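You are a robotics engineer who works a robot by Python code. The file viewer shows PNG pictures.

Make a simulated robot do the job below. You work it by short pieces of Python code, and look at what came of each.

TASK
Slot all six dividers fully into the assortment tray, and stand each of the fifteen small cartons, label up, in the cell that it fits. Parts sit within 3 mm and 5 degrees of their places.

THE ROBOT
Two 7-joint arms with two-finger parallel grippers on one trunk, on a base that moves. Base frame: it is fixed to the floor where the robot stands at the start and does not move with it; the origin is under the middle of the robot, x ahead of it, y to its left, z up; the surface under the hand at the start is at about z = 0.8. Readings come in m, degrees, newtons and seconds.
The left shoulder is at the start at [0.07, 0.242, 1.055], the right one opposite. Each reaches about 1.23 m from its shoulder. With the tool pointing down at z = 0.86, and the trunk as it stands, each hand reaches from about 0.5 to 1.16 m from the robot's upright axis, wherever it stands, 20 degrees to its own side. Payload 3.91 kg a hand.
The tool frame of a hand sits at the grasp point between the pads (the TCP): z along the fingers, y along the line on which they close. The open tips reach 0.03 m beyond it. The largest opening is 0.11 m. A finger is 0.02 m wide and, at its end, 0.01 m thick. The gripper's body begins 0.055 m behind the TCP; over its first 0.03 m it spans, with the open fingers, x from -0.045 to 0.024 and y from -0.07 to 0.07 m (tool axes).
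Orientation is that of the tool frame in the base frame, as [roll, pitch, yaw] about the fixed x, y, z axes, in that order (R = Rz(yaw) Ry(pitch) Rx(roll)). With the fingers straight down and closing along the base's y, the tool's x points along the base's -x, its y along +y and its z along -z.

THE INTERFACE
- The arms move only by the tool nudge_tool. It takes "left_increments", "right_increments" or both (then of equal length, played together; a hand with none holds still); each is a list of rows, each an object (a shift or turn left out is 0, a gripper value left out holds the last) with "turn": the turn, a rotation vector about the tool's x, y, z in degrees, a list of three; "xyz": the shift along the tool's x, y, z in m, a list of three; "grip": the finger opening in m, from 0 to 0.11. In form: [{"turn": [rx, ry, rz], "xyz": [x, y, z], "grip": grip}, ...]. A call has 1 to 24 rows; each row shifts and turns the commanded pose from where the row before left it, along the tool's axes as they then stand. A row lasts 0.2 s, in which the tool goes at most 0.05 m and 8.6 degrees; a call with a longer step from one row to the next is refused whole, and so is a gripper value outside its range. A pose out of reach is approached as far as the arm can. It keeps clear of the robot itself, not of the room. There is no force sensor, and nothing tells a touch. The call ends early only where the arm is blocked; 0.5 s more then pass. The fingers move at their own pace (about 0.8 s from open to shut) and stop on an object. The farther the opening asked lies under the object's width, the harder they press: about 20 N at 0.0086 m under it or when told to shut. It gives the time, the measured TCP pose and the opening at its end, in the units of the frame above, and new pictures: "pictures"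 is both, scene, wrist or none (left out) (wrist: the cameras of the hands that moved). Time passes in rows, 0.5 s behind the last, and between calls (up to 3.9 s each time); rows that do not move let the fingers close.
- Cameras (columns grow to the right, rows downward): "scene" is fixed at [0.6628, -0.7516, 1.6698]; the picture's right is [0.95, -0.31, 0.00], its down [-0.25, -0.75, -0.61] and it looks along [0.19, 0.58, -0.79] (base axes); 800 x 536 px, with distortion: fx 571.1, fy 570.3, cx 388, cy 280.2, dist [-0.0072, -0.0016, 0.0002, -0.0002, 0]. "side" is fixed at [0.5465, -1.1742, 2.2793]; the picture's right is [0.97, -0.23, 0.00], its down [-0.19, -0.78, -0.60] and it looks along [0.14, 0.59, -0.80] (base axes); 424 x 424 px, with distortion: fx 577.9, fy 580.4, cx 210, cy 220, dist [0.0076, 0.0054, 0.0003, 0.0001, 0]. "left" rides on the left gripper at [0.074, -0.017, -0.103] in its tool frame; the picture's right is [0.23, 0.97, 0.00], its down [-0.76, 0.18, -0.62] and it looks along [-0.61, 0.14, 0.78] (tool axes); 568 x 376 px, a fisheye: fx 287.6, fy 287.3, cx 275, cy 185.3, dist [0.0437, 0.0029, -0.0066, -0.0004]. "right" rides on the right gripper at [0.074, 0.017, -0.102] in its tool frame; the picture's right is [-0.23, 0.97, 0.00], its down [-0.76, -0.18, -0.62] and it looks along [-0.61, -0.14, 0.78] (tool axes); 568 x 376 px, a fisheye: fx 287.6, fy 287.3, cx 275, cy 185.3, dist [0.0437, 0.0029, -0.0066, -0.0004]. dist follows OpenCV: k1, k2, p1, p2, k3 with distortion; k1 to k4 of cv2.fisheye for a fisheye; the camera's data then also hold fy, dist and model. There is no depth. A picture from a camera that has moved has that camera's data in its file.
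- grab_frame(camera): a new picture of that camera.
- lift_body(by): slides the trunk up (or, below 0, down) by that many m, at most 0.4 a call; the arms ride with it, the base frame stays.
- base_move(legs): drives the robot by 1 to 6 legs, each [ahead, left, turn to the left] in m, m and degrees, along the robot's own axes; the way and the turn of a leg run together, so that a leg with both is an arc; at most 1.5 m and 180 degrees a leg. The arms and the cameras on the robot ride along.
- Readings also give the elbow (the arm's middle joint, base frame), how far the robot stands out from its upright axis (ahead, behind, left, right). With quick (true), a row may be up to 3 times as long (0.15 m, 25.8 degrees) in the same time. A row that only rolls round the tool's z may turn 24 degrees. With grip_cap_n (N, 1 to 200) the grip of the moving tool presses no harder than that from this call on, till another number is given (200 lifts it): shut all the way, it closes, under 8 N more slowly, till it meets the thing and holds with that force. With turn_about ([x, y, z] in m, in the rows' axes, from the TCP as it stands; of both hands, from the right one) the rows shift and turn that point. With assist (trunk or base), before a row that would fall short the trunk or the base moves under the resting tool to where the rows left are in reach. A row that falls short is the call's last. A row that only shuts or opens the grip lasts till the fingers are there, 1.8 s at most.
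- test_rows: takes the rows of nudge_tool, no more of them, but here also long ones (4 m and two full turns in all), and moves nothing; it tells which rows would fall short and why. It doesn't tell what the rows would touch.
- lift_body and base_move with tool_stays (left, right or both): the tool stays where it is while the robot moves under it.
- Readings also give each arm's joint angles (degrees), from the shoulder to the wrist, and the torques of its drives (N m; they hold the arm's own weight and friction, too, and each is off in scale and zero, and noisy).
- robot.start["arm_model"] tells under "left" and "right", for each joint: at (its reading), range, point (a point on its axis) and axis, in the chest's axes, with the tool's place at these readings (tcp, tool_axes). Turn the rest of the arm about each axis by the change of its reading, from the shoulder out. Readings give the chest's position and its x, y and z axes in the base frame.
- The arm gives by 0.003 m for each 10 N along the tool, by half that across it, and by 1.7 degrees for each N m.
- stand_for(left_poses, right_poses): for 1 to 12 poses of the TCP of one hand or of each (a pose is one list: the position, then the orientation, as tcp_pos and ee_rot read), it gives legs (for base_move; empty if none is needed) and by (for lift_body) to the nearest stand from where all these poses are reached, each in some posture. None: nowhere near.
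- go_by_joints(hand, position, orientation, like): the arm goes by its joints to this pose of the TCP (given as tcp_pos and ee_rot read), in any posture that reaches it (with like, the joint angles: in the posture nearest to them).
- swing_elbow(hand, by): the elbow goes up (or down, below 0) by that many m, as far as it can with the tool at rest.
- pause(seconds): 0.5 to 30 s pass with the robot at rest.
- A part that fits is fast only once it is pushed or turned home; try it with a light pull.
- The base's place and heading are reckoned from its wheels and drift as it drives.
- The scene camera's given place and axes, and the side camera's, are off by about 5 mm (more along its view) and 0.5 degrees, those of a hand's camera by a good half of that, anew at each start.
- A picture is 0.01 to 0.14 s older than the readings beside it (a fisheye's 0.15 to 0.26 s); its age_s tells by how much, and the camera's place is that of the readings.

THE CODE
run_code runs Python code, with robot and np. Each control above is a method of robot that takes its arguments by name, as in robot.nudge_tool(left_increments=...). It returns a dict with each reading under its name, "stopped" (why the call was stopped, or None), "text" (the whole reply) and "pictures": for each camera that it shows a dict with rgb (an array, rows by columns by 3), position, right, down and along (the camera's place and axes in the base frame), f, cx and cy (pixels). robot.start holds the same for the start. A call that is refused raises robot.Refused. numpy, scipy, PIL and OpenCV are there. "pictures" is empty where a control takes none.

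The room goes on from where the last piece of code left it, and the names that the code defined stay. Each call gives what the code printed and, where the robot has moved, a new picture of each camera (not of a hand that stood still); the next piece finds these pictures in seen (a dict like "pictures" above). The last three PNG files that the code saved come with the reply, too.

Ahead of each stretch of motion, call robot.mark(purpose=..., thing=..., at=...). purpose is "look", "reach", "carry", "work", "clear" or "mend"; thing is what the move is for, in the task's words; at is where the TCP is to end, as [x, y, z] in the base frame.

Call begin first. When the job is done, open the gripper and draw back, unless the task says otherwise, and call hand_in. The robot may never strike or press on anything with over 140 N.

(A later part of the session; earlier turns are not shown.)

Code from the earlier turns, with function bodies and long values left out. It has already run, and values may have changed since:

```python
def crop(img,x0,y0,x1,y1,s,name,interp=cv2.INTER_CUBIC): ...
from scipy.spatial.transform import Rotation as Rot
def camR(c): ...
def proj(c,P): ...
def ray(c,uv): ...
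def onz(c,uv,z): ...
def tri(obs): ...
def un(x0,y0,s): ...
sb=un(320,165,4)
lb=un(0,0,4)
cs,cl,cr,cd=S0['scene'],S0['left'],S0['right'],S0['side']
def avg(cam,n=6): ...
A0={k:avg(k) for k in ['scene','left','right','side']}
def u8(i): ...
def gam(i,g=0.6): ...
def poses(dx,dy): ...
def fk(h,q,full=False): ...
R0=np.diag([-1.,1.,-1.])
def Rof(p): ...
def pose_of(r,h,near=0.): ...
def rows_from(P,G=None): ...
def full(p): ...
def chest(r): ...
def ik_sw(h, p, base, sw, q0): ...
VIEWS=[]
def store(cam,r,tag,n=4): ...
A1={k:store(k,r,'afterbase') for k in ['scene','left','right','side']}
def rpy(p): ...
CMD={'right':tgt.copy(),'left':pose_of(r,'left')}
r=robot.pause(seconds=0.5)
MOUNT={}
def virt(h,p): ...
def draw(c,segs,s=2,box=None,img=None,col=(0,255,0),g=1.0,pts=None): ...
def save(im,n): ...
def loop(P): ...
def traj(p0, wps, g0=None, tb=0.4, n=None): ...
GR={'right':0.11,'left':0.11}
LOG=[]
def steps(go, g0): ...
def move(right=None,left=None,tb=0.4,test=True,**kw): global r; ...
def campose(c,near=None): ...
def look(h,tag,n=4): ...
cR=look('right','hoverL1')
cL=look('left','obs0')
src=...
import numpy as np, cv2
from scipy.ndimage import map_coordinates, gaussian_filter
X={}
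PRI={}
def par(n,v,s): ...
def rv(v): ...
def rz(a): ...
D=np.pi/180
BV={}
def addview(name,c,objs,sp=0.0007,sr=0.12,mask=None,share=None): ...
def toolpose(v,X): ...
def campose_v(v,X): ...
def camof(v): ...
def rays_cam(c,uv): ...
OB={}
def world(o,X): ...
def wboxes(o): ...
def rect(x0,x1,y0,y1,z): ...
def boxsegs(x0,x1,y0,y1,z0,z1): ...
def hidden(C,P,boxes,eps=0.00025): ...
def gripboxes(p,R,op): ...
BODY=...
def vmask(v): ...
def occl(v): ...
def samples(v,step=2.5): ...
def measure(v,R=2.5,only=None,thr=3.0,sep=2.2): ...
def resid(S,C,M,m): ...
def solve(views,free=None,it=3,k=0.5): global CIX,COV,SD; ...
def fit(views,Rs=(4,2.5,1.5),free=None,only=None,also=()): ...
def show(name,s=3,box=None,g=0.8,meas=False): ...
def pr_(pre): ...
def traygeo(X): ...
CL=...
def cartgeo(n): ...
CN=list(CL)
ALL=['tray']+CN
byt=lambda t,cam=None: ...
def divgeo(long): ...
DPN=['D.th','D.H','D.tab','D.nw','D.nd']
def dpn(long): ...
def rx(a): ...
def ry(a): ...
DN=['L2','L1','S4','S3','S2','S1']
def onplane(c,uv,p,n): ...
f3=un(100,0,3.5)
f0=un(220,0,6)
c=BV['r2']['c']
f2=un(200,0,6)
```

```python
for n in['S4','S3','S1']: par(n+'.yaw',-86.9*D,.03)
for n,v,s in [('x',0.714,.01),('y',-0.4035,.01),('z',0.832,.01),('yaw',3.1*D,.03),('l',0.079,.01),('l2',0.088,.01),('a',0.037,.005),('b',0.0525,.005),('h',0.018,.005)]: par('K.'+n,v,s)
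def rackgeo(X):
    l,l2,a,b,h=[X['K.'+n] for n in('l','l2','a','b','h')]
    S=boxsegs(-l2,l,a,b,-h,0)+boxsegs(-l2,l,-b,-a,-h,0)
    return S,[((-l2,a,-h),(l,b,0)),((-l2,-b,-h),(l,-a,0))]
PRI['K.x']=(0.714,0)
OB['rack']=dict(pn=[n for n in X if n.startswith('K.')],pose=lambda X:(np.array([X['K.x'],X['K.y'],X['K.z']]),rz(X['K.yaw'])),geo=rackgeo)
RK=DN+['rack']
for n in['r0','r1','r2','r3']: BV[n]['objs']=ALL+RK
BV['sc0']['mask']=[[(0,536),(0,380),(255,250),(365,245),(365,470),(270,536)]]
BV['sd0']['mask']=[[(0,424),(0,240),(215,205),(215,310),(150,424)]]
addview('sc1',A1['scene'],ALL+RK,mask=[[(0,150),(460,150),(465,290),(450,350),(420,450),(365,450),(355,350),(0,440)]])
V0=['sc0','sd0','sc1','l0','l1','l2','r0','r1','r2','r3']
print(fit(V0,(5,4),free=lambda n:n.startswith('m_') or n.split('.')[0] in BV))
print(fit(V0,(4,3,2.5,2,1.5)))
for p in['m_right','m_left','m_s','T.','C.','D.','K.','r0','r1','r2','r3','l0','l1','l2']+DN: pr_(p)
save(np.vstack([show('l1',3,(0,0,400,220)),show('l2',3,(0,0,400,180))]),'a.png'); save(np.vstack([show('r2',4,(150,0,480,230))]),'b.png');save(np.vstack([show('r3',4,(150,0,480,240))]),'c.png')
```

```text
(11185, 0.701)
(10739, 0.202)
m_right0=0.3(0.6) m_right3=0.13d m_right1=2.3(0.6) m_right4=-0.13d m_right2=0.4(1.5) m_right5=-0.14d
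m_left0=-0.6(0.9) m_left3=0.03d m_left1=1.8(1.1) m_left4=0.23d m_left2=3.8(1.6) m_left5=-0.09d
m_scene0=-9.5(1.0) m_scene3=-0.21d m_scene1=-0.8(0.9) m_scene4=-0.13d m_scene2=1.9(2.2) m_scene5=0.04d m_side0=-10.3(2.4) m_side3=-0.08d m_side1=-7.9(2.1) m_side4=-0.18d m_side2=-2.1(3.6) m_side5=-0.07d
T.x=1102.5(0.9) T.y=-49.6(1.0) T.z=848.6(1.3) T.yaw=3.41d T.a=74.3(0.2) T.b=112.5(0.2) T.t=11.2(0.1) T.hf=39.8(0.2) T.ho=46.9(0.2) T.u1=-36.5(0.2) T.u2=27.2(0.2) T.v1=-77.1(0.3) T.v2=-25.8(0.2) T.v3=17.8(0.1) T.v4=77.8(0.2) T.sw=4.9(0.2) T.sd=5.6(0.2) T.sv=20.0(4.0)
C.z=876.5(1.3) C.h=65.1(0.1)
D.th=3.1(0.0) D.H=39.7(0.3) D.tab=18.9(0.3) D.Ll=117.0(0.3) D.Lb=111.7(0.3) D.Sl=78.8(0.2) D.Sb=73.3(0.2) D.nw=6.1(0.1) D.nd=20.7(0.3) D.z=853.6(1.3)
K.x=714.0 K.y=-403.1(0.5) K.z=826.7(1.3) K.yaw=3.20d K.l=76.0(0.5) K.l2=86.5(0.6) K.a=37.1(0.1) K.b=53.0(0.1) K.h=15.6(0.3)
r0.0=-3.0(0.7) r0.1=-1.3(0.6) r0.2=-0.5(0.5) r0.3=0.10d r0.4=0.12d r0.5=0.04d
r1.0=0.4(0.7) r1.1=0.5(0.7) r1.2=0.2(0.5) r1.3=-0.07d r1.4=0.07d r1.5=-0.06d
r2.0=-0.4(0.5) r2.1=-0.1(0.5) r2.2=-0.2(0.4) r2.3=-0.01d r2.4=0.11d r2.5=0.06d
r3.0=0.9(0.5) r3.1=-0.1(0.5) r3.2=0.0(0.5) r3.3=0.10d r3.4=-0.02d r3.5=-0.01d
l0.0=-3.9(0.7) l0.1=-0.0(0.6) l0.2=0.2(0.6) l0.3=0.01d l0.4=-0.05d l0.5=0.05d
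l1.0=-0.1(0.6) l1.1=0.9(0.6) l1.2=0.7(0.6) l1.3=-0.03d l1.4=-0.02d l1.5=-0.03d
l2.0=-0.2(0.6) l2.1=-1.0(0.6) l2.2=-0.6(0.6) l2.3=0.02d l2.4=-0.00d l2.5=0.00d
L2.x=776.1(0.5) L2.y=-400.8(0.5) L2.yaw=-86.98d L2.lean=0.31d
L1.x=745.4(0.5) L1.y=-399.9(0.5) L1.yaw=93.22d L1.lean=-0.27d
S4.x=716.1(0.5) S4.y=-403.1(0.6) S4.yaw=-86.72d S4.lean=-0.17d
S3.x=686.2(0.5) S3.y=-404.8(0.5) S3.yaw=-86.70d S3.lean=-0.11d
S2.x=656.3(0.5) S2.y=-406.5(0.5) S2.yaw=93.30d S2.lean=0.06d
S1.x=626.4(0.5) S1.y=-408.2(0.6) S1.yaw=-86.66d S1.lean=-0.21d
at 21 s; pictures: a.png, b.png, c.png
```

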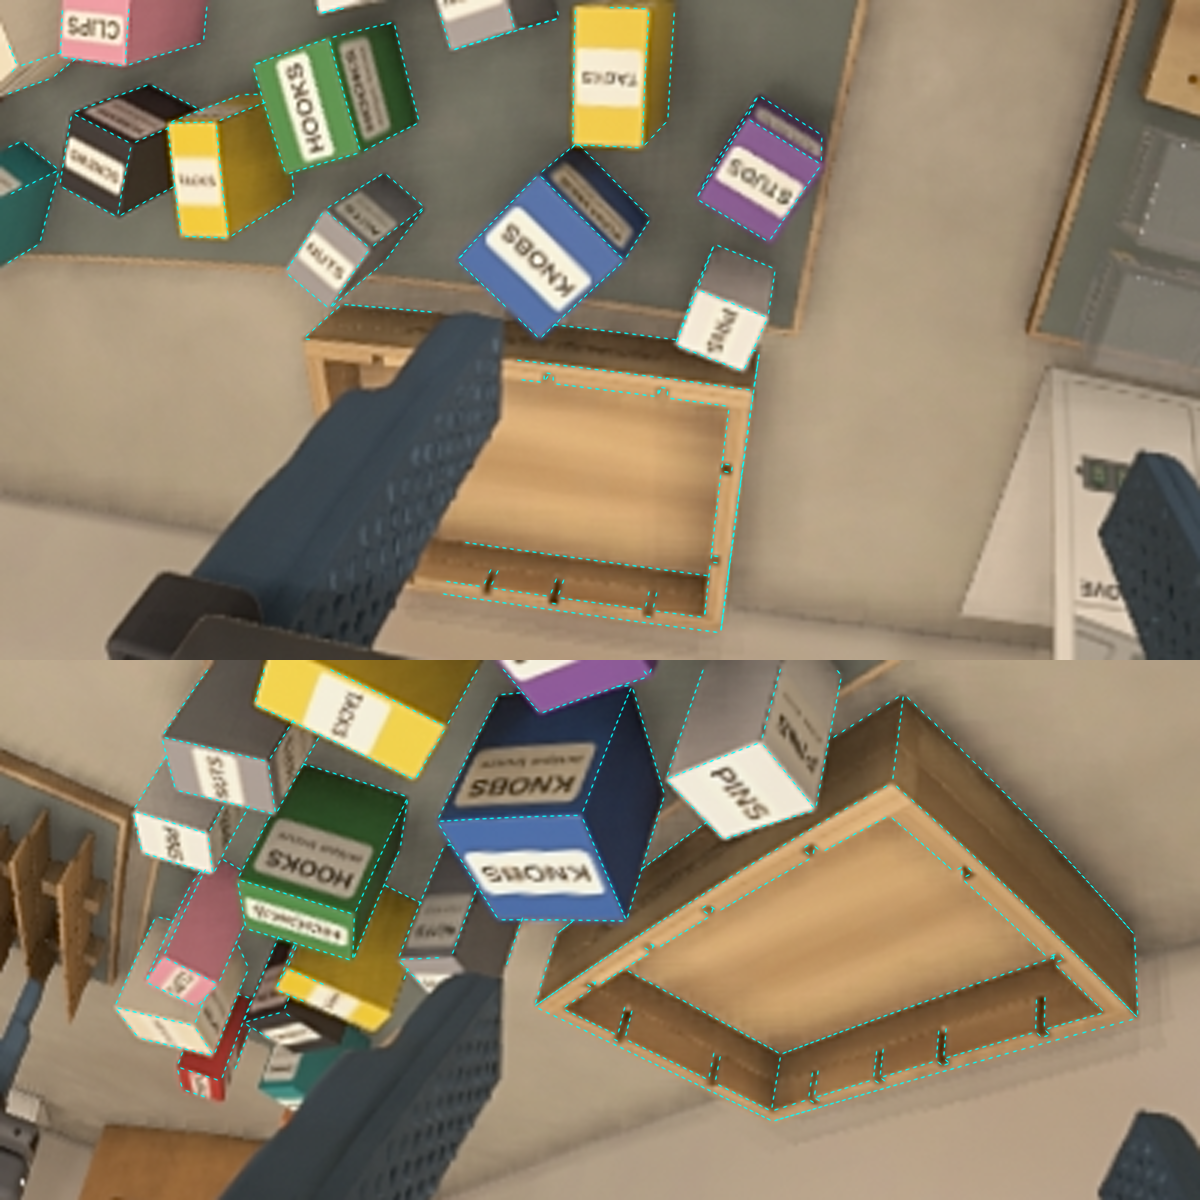

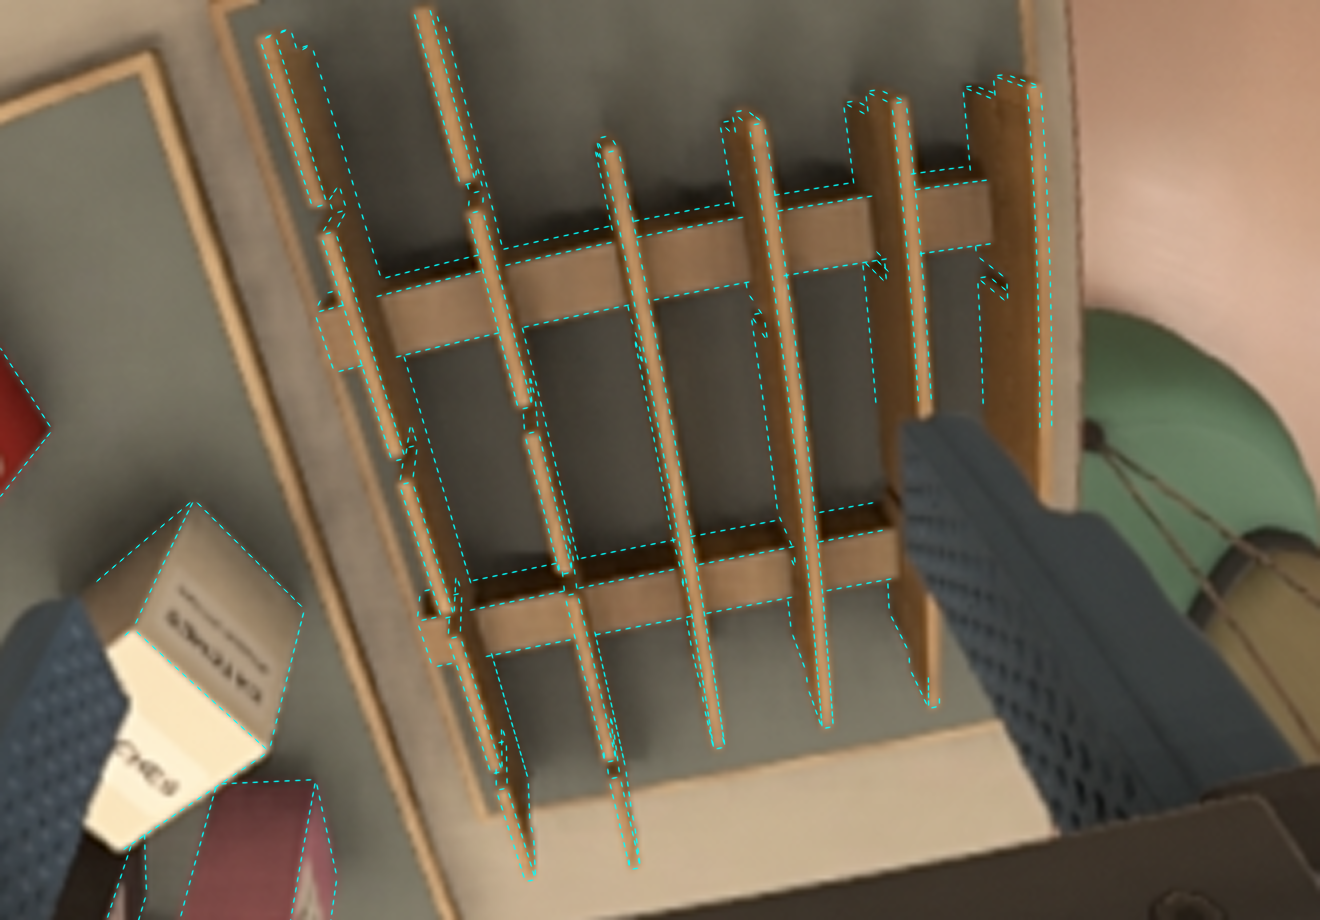

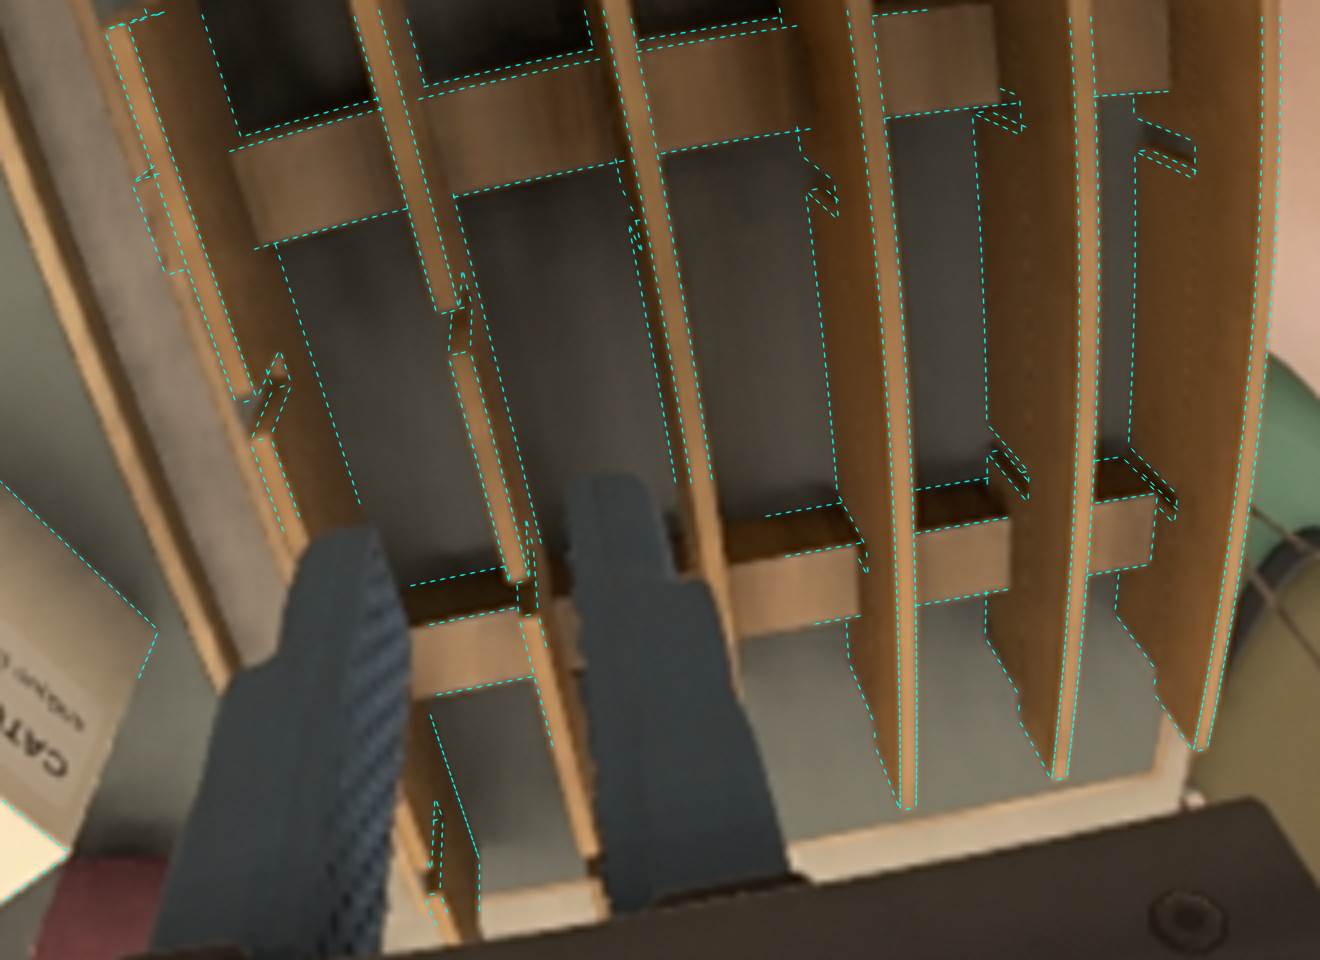

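```python
def toolcam(h='right'):
    c=dict(A0[h]); m=np.array([X[f'm_{h}{i}'] for i in range(6)]); c['position']=MOUNT[h][0]+m[:3]; c['right'],c['down'],c['along']=rv(m[3:])@MOUNT[h][1]; return c
tc=toolcam(); f=un(150,0,4)
for x in[0.008,0.01,0.013]:
    print(x,'R',[np.round(onplane(tc,f(*p),np.array([x,0,0]),np.array([1.,0,0]))[1:]*1e3,1).tolist() for p in [(568,490),(590,473),(645,480),(675,580),(705,583),(740,700),(790,872),(608,905)]])
    print(x,'L',[np.round(onplane(tc,f(*p),np.array([x,0,0]),np.array([1.,0,0]))[1:]*1e3,1).tolist() for p in [(360,530),(308,545),(275,657),(230,680),(195,800),(155,950),(325,950)]])
for n in CN: print(n,np.round([X[n+'.x'],X[n+'.y']],4),round(X[n+'.yaw']/D,1),np.round([X[n+'.w']*1e3,X[n+'.d']*1e3],1))
def cells():
    t=0.0015; U=[-X['T.a']-t,X['T.u1'],X['T.u2'],X['T.a']+t]; V=[-X['T.b']-t]+[X['T.v%d'%i] for i in(1,2,3,4)]+[X['T.b']+t]
    return [((U[i]+U[i+1])/2,U[i+1]-U[i]-2*t) for i in range(3)],[((V[i]+V[i+1])/2,V[i+1]-V[i]-2*t) for i in range(5)]
print(np.round(np.array(cells()[0])*1e3,1),np.round(np.array(cells()[1])*1e3,1))
crop(gam(A1['right']['rgb'],0.55),360,90,520,240,6,'a.png')
```

```text
0.008 R [[13.0, 32.1], [16.2, 35.8], [23.0, 30.6], [23.5, 5.4], [26.6, 3.6], [26.8, -17.5], [27.0, -40.0], [12.6, -40.1]]
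0.008 L [[-15.0, 33.4], [-22.2, 32.4], [-22.5, 6.1], [-27.6, 3.2], [-27.4, -17.5], [-27.1, -37.4], [-10.8, -40.2]]
0.01 R [[13.2, 28.0], [16.3, 31.6], [22.9, 26.6], [23.4, 2.1], [26.4, 0.4], [26.5, -20.1], [26.8, -41.9], [12.8, -42.0]]
0.01 L [[-14.0, 29.3], [-21.0, 28.4], [-21.2, 2.8], [-26.2, 0.0], [-26.0, -20.0], [-25.7, -39.4], [-9.9, -42.1]]
0.013 R [[13.5, 21.9], [16.4, 25.3], [22.7, 20.6], [23.2, -2.8], [26.0, -4.4], [26.2, -23.9], [26.5, -44.7], [13.1, -44.8]]
0.013 L [[-12.4, 23.1], [-19.1, 22.3], [-19.4, -2.1], [-24.0, -4.8], [-23.9, -23.9], [-23.6, -42.3], [-8.5, -44.9]]
STUDS [0.8968 0.0508] -20.5 [40.6 36. ]
PINSa [0.9683 0.0478] -11.6 [29.5 33.7]
TACKSa [ 0.8649 -0.017 ] 6.5 [57.7 29.5]
KNOBS [ 0.9495 -0.0386] -38.0 [57.5 53.3]
NUTSa [ 0.837  -0.0802] 22.7 [41.6 29.1]
PINSb [ 0.8295 -0.1393] 16.4 [33.8 29.9]
HOOKS [ 0.8923 -0.1543] 19.0 [53.  41.6]
NUTSb [ 0.9647 -0.1448] -34.3 [41.4 28.8]
TACKSb [ 0.9309 -0.2171] 3.1 [57.6 29.4]
SCREWS [ 0.9257 -0.2852] -21.0 [41.8 42.8]
CLIPS [ 0.8559 -0.2791] -6.9 [33.3 44.9]
CATCHES [ 0.858  -0.3699] 26.9 [57.6 45.6]
HINGES [ 0.9674 -0.4086] -29.8 [57.8 36.7]
HASPS [ 0.8972 -0.455 ] 12.3 [33.6 53.2]
EYES [ 0.9853 -0.4787] 9.0 [33.3 37.2]
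[[-56.2  36.3]
 [ -4.7  60.7]
 [ 51.5  45.6]] [[-95.5  33.9]
 [-51.5  48.3]
 [ -4.   40.6]
 [ 47.8  57.1]
 [ 95.9  33.1]]
at 21 s; pictures: a.png
```

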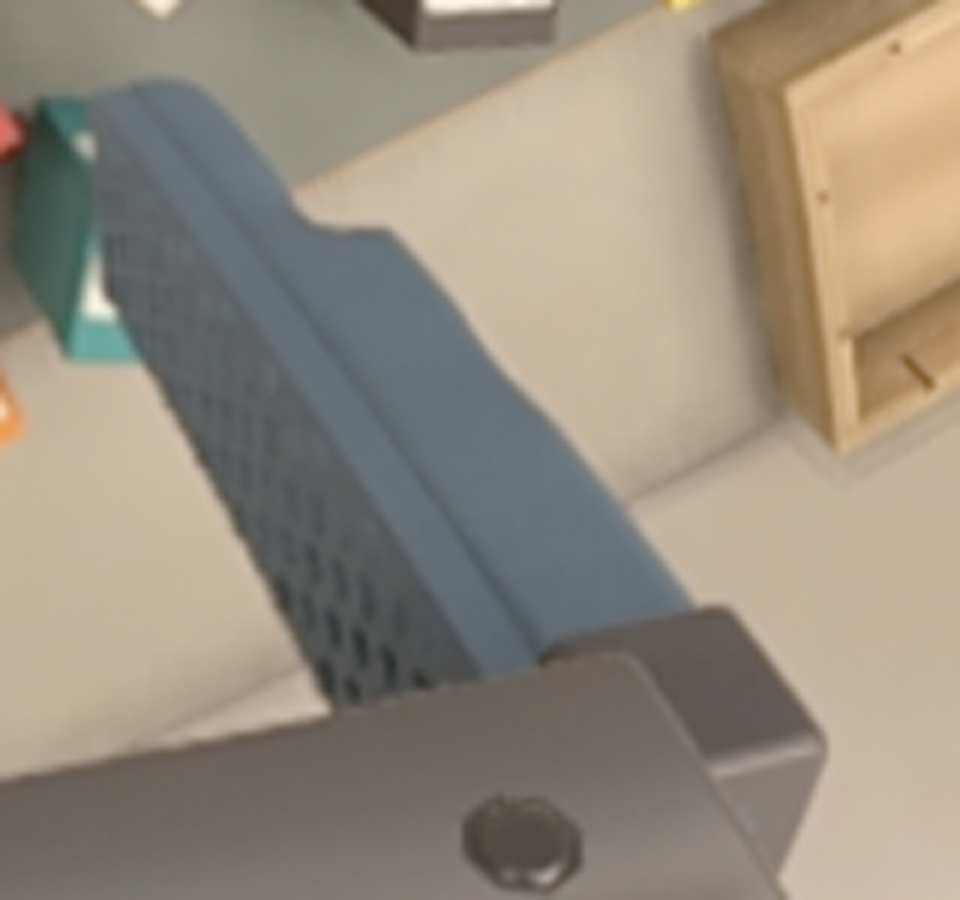

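```python
def p6(p,R,near):
    a,b,psi=Rot.from_matrix(R@R0.T).as_euler('xyz',degrees=True)
    return np.r_[p,near+(psi-near+180)%360-180,a,b]
def truepose(n): v=BV[n]; return p6(*toolpose(v,X),v['psi'])
MM=np.array([1e3,1e3,1e3,1,1,1])
for n in['r2','r3']: print(n,truepose(n))
print('true-cmd',(truepose('r3')-CMD['right'])*MM)
OFF=truepose('r3')-CMD['right']
def grip(g,h='right',**kw):
    global r
    r=robot.nudge_tool(**{h+'_increments':[{'grip':g}]},**kw); GR[h]=g; print('grip',g,'->',r[h+'_opening'],r['stopped'])
tg=full([X['L1.x'],X['L1.y'],X['D.z']+0.008,X['L1.yaw']/D])
robot.mark(purpose='reach',thing='first long divider',at=[float(v) for v in tg[:3]])
mid=tg.copy(); mid[2]+=0.026
move(right=[dict(p=mid-OFF,v=0.06,g=0.018),dict(p=tg-OFF,v=0.08)])
grip(0.0)
c=look('right','gripL1'); addview('r4',c,ALL+RK); BV['r4']['c']['open']=0.003
print(fit(['r4'],(4,2.5,1.5),free=lambda n:n.startswith('r4')))
print((truepose('r4')-tg)*MM, (truepose('r4')-CMD['right'])*MM)
save(show('r4',4,(130,0,460,240)),'a.png')
```

```text
r2 [ 0.751  -0.4501  0.9899 92.8948 -0.0237 -0.0861]
r3 [ 0.7475 -0.3991  0.9022 93.3429  0.1397 -0.3981]
true-cmd [ 0.0883  0.8619  0.1856  0.2429  0.1397 -0.3981]
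right 5 rows; cmd [ 0.7453 -0.4008  0.8614 92.9733 -0.1397  0.3981] err mm/deg [ 0.9  1.4  0.2 -0.2  0.  -0.2] open 0.0176 q [83.7, 66.4, -96.8, 118.1, 81.2, -80.0, -57.8]
grip 0.0 -> 0.0023 None
gripL1 cam-implied minus cmd [ 0.52  0.61  0.62 -0.12  0.1  -0.09] reading minus cmd [ 0.9  1.1  0.7 -0.2  0.  -0.2]
(1664, 0.177)
[ 0.2073  0.641   0.7832 -0.358   0.0229  0.1398] [ 0.2956  1.5029  0.9687 -0.1151  0.1626 -0.2584]
at 23 s; pictures: scene, right, side, a.png
```

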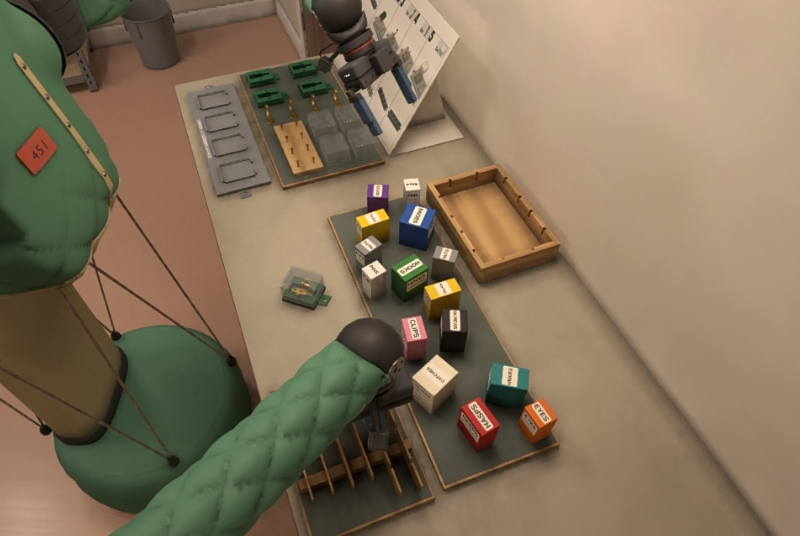

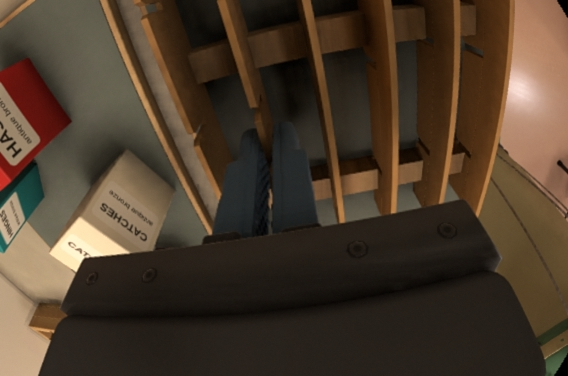

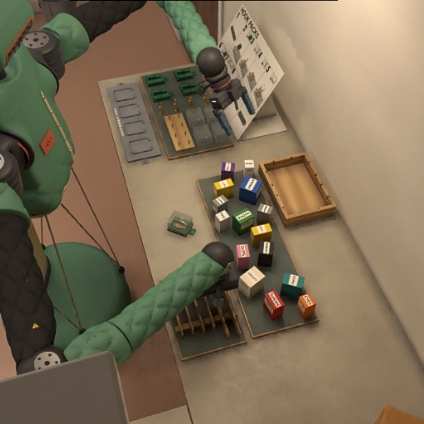

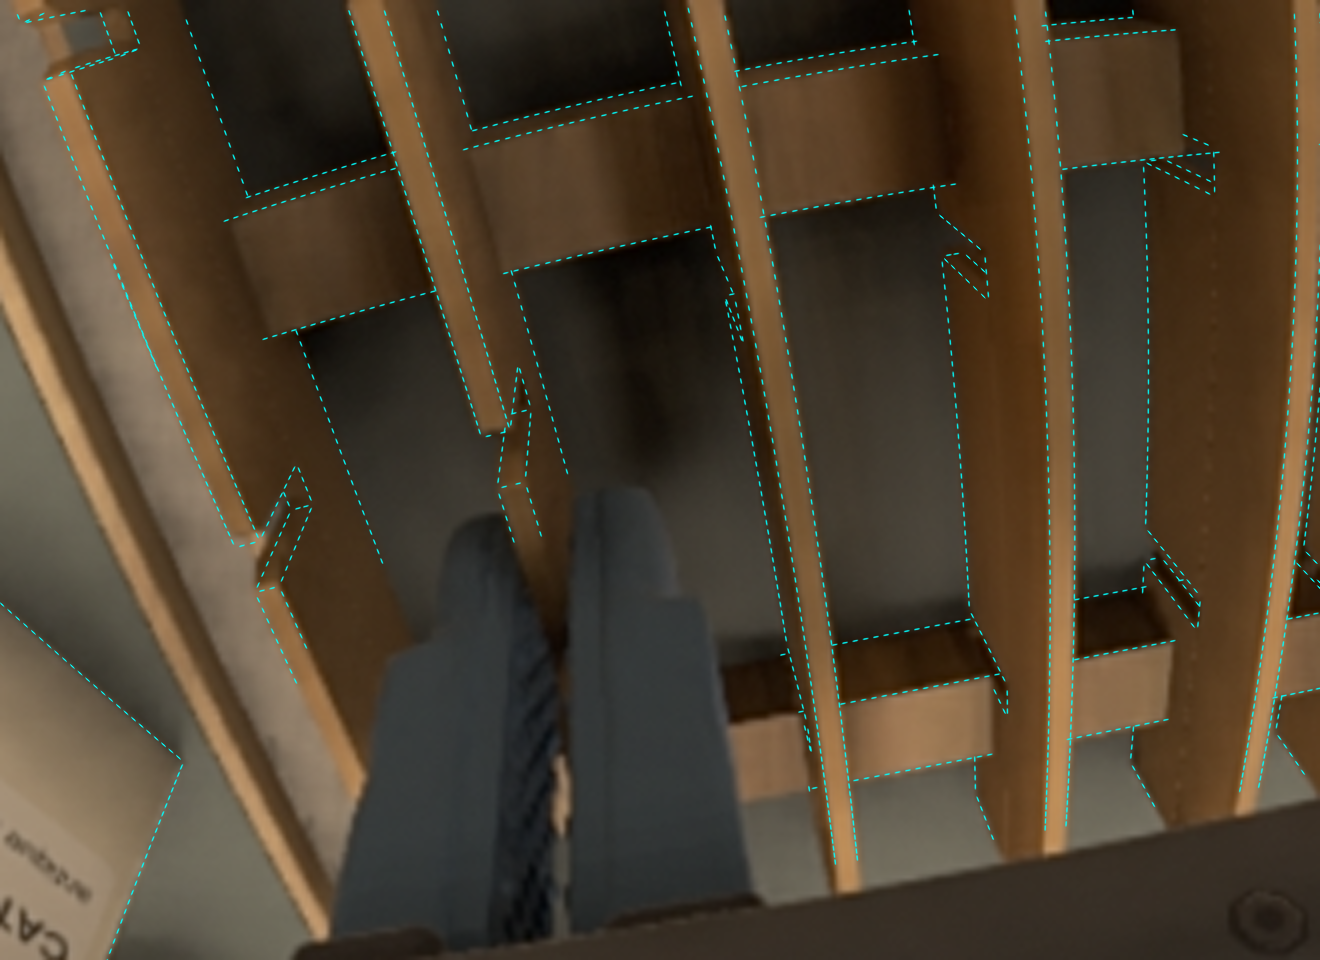

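```python
def relpose(on,vn):
    p,R=OB[on]['pose'](X); tp,tR=toolpose(BV[vn],X); return tR.T@(p-tp),tR.T@R
def hold(on,vn,sp=(0.001,0.0006,0.001),sr=(0.5,0.5,0.4)):
    t,R=relpose(on,vn); HELD[on]=(t,R)
    for i in range(3): par(f'H{on}.{i}',0,sp[i]); par(f'H{on}.{i+3}',0,sr[i]*D)
    print('in hand',t*1e3,Rot.from_matrix(R).as_euler('xyz',degrees=True))
def inhand(on,X):
    d=[X[f'H{on}.{i}'] for i in range(6)]; t,R=HELD[on]; return t+d[:3],rv(d[3:])@R
def heldobj(on,vn):
    v=BV[vn]
    def pose(X):
        tp,tR=toolpose(v,X); t,R=inhand(on,X); return tp+tR@t,tR@R
    shape=[n for n in OB[on]['pn'] if n.split('.')[-1] not in('x','y','z','yaw','lean')]
    OB[on+'@'+vn]=dict(pn=v['own']+[f'H{on}.{i}' for i in range(6)]+shape,pose=pose,geo=OB[on]['geo']); return on+'@'+vn
HELD={}
V0=V0+['r4']; print(fit(['r4'],(1.5,),also=V0[:-1])); pr_('m_right')
hold('L1','r4')
p=CMD['right'].copy()
robot.mark(purpose='carry',thing='first long divider',at=[1.13,-0.048,0.857])
move(right=[dict(p=p+[0,0,0.035,0,0,0],v=0.1),dict(p=p+[0.01,0.01,0.095,0,0,0],v=0.2),dict(p=[1.07,-0.115,0.955,93.4])])
c=look('right','L1way'); addview('r5',c,ALL); BV['r5']['objs'].append(heldobj('L1','r5'))
print(fit(['r5'],(5,3,2),free=lambda n:n.startswith(('r5','HL1'))))
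save(show('r5',3,(60,0,500,250)),'a.png'); crop(gam(c['rgb'],0.8),60,0,500,250,3,'b.png')
```

```text
(12401, 0.188)
m_right0=0.2(0.5) m_right3=0.17d m_right1=2.3(0.5) m_right4=-0.14d m_right2=0.4(1.4) m_right5=-0.14d
in hand [0.312  0.2087 8.9926] [179.7779   0.176  179.644 ]
right 15 rows; cmd [ 1.07  -0.115  0.955 93.4    0.     0.   ] err mm/deg [ 0.1 -0.4  0.6 -0.2  0.2 -0.1] open 0.0023 q [89.1, 21.4, -92.0, 81.6, 89.3, -87.3, -50.8]
L1way cam-implied minus cmd [ 0.27 -1.91  1.18 -0.15  0.24 -0.04] reading minus cmd [ 0.1 -0.4  0.6 -0.2  0.2 -0.1]
(1346, 0.264)
at 27 s; pictures: scene, right, side, a.png, b.png
```

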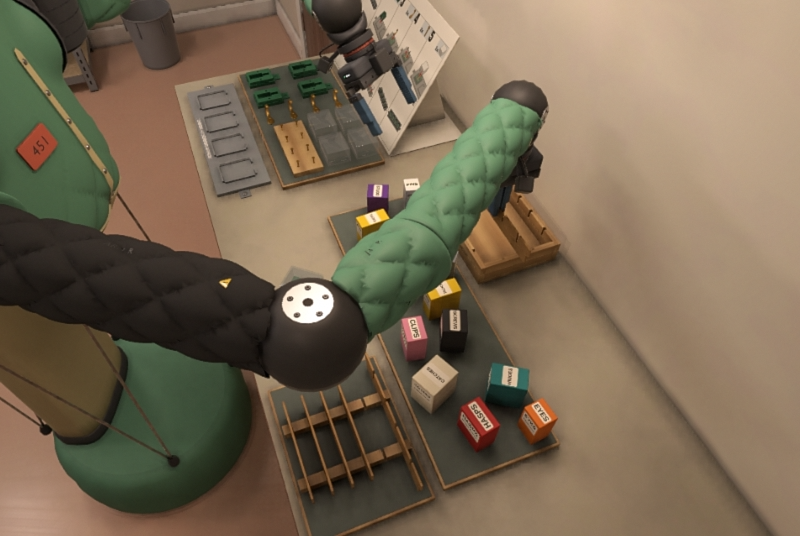

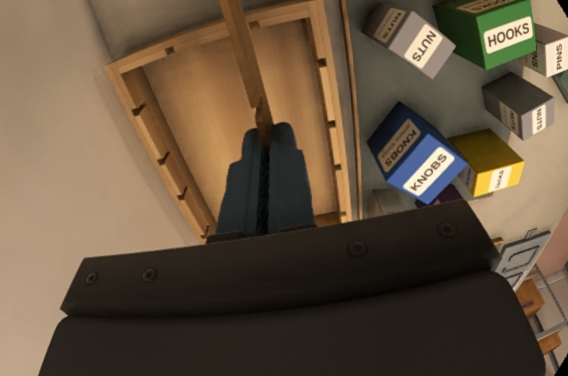

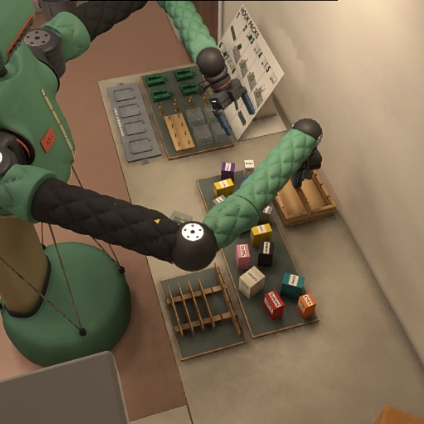

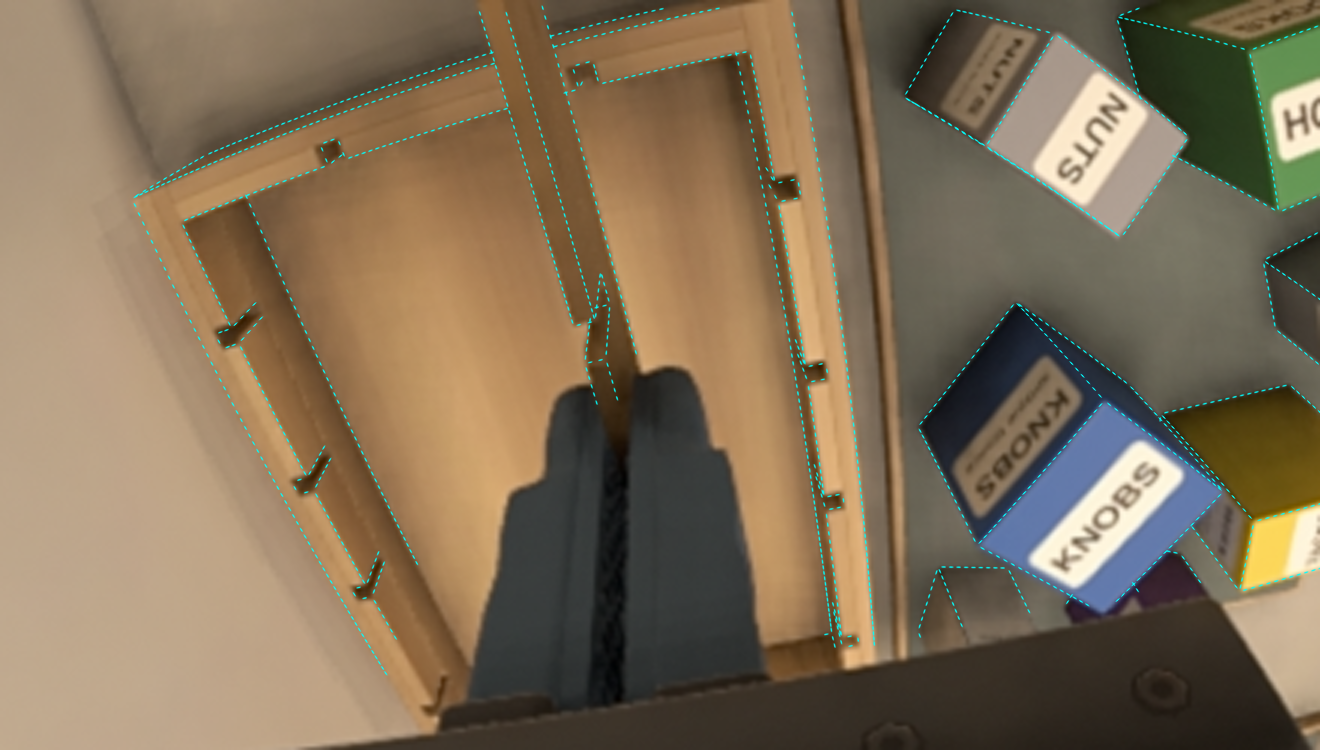

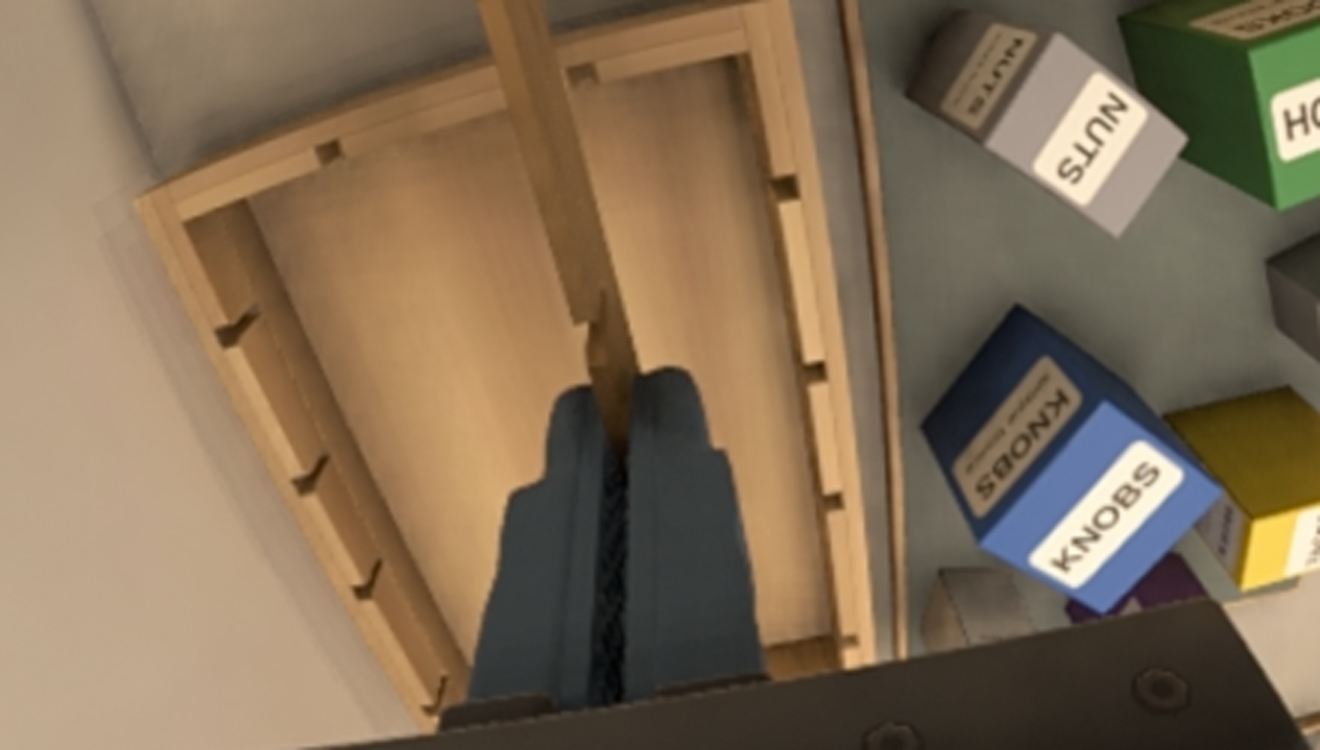

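```python
def observe(tag,vn,objs):
    c=look('left',tag); v=addview('l'+vn,c,objs); v['hand']=vn; return v
observe('L1way_l','r5',ALL+['L1@r5'])
print(fit(['lr5'],(4,2.5),free=lambda n:n.startswith('lr5')))
V0=V0+['r5','lr5']
print(fit(V0,(2,1.5,1.5)))
for p in['m_right','m_left','T.','C.','D.','r5','lr5','HL1']: pr_(p)
print((truepose('r5')-CMD['right'])*MM)
save(show('lr5',5,(140,0,420,200)),'a.png'); crop(gam(BV['r5']['c']['rgb'],0.8),100,0,345,130,5.5,'b.png',cv2.INTER_LANCZOS4)
```

```text
L1way_l cam-implied minus cmd [-1.91  3.11  0.81  0.04  0.17 -0.04] reading minus cmd [-1.7  2.6 -0.1  0.2  0.2 -0.1]
(1232, 0.211)
(15137, 0.186)
m_right0=0.1(0.5) m_right3=0.17d m_right1=2.1(0.4) m_right4=-0.12d m_right2=0.9(0.8) m_right5=-0.12d
m_left0=-0.9(0.7) m_left3=0.07d m_left1=1.3(0.8) m_left4=0.21d m_left2=4.7(1.0) m_left5=-0.07d
T.x=1102.4(0.6) T.y=-50.0(0.7) T.z=848.4(0.8) T.yaw=3.45d T.a=74.3(0.1) T.b=112.3(0.1) T.t=11.1(0.0) T.hf=39.7(0.1) T.ho=47.1(0.2) T.u1=-36.8(0.1) T.u2=27.2(0.1) T.v1=-77.9(0.1) T.v2=-26.3(0.1) T.v3=18.1(0.1) T.v4=77.7(0.2) T.sw=5.0(0.1) T.sd=5.6(0.1) T.sv=20.0(4.0)
C.z=876.3(0.8) C.h=65.0(0.1)
D.th=3.1(0.0) D.H=39.8(0.2) D.tab=18.8(0.3) D.Ll=117.2(0.2) D.Lb=111.9(0.3) D.Sl=79.3(0.1) D.Sb=73.6(0.2) D.nw=5.8(0.1) D.nd=20.7(0.2) D.z=852.6(0.8)
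r5.0=0.3(0.5) r5.1=0.5(0.5) r5.2=-0.7(0.3) r5.3=0.00d r5.4=-0.04d r5.5=0.03d
lr5.0=0.7(0.5) lr5.1=-0.5(0.4) lr5.2=0.0(0.4) lr5.3=-0.04d lr5.4=-0.02d lr5.5=0.03d
HL1.0=-0.1(0.5) HL1.3=0.22d HL1.1=0.1(0.4) HL1.4=0.05d HL1.2=0.4(0.8) HL1.5=0.36d
[ 0.4543 -0.6311  0.2049 -0.1266  0.1994 -0.038 ]
at 27 s; pictures: a.png, b.png
```

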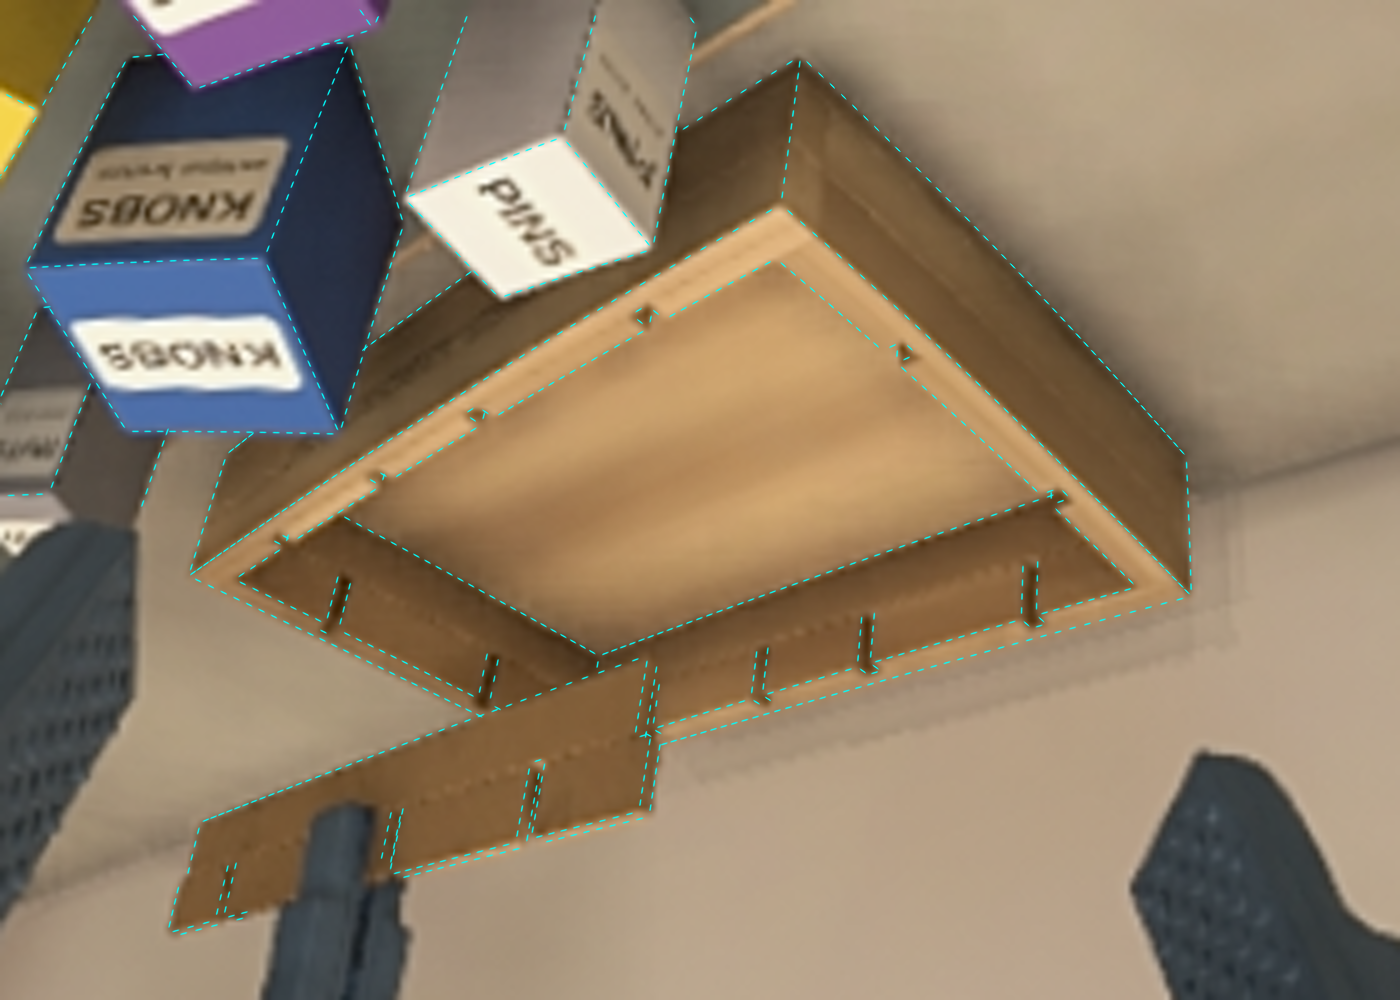

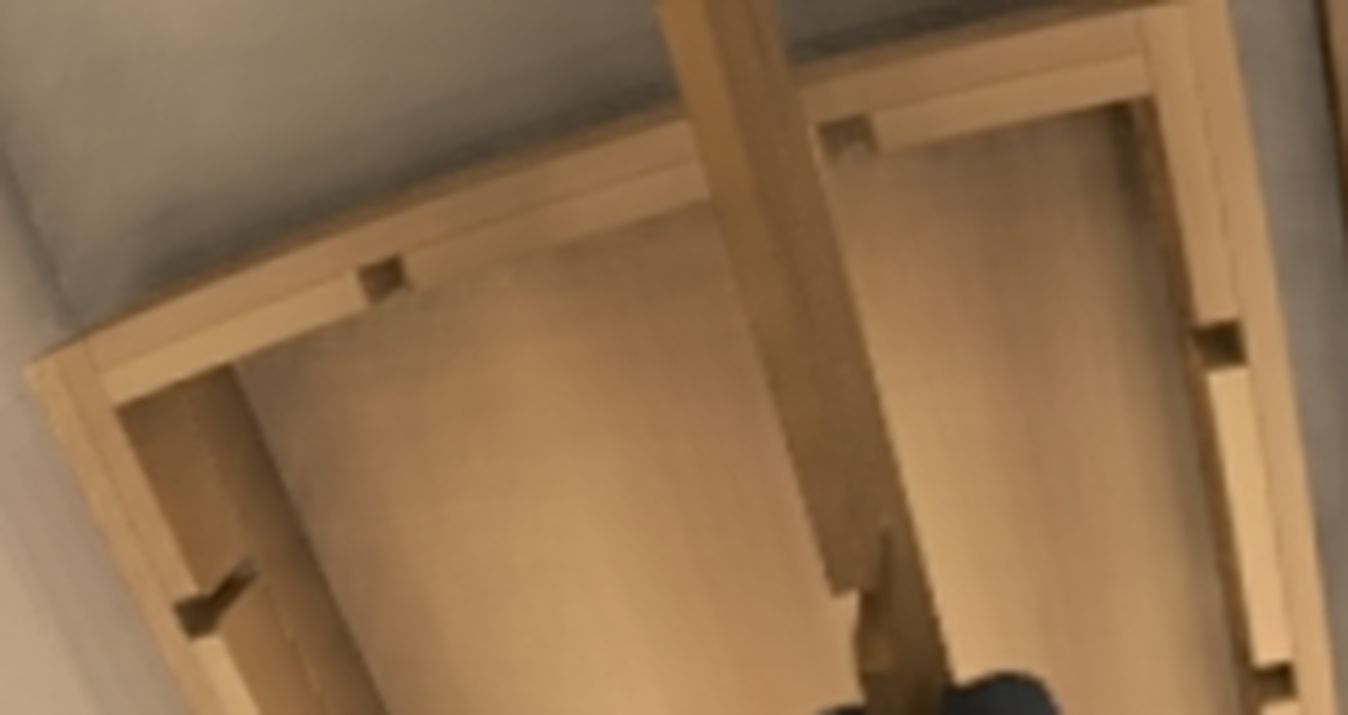

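```python
def trayT(X): return np.array([X['T.x'],X['T.y'],X['T.z']]),rz(X['T.yaw'])
def slotpose(slot,X):
    p,R=trayT(X)
    if slot[0]=='u': return p+R@[X['T.'+slot],0,0],R@rz(np.pi/2)
    return p+R@[0,X['T.'+slot],0],R
def toolfor(on,goal,dz,near):
    gp,gR=goal; t,R=inhand(on,X); tR=gR@R.T; return p6(gp+[0,0,dz]-tR@t,tR,near)
def misfit(on,vn,goal):
    p,R=OB[on+'@'+vn]['pose'](X); gp,gR=goal
    return np.r_[gR.T@(p-gp)*1e3,Rot.from_matrix(gR.T@R).as_euler('xyz',degrees=True)]
def misfit_sd(on,vn,gf):
    ns=[n for n in OB[on+'@'+vn]['pn']+OB['tray']['pn'] if n in CIX]; ns=list(dict.fromkeys(ns)); m0=misfit(on,vn,gf(X)); J=[]
    for n in ns: X[n]+=1e-6; J.append((misfit(on,vn,gf(X))-m0)/1e-6); X[n]-=1e-6
    J=np.array(J).T; I=[CIX[n] for n in ns]; return m0,np.sqrt(np.diag(J@COV[np.ix_(I,I)]@J.T))
NV=[5]
PLACED=[]
def check(on,gf,tag,statics=None,left=True,glob=True,Rs=(4,2.5)):
    global V0
    NV[0]+=1; vn='r%d'%NV[0]
    c=look('right',tag); st=statics or ALL+PLACED
    addview(vn,c,st); new=[vn]
    if on: BV[vn]['objs'].append(heldobj(on,vn))
    if left: observe(tag+'_l',vn,BV[vn]['objs']); new.append('l'+vn)
    fit(new,Rs,free=lambda n:n.split('.')[0] in new)
    print(vn,fit(new,(2,1.5),also=V0)); V0=V0+new
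    print('true-cmd',np.round((truepose(vn)-CMD['right'])*MM,2))
    if on and gf:
        m,s=misfit_sd(on,vn,gf); print('misfit x,y,z mm / rx,ry,rz deg',np.round(m,2),'sd',np.round(s,2))
    return vn
gf=lambda X:slotpose('u2',X)
tg=toolfor('L1',gf(X),0.045,93); print(tg)
OFF=truepose('r5')-CMD['right']; OFF[:3]*=0.5; OFF[3:]*=0.5
robot.mark(purpose='carry',thing='first long divider',at=[float(tg[0]),float(tg[1]),float(tg[2]-0.045)])
move(right=[dict(p=tg-OFF+[0,0,0.015,0,0,0],v=0.15),dict(p=tg-OFF,v=0.05)])
vn=check('L1',gf,'L1hover')
save(show('l'+vn,5,(140,0,420,200)),'a.png'); save(show(vn,3,(60,0,500,250)),'b.png')
```

```text
[ 1.13   -0.0481  0.9028 93.4533  0.4462  0.1254]
right 7 rows; cmd [ 1.1297 -0.0478  0.9027 93.5165  0.3465  0.1444] err mm/deg [-0.4 -0.4  1.2 -0.3 -0.2 -0.1] open 0.0023 q [85.4, 11.1, -92.2, 68.4, 86.6, -85.1, -53.3]
L1hover cam-implied minus cmd [-0.91 -0.86 -0.88 -0.1  -0.22 -0.23] reading minus cmd [-0.4 -0.4  1.2 -0.3 -0.2 -0.1]
L1hover_l cam-implied minus cmd [-1.9   3.38  1.17  0.06  0.14 -0.08] reading minus cmd [-1.8  2.8  0.4  0.2  0.1 -0.1]
r6 (17198, 0.186)
true-cmd [ 0.02 -1.61 -0.29 -0.23 -0.19 -0.17]
misfit x,y,z mm / rx,ry,rz deg [-2.03 -0.05 44.73 -0.25 -0.1  -0.28] sd [0.14 0.14 0.27 0.12 0.16 0.08]
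at 29 s; pictures: scene, right, side, a.png, b.png
```

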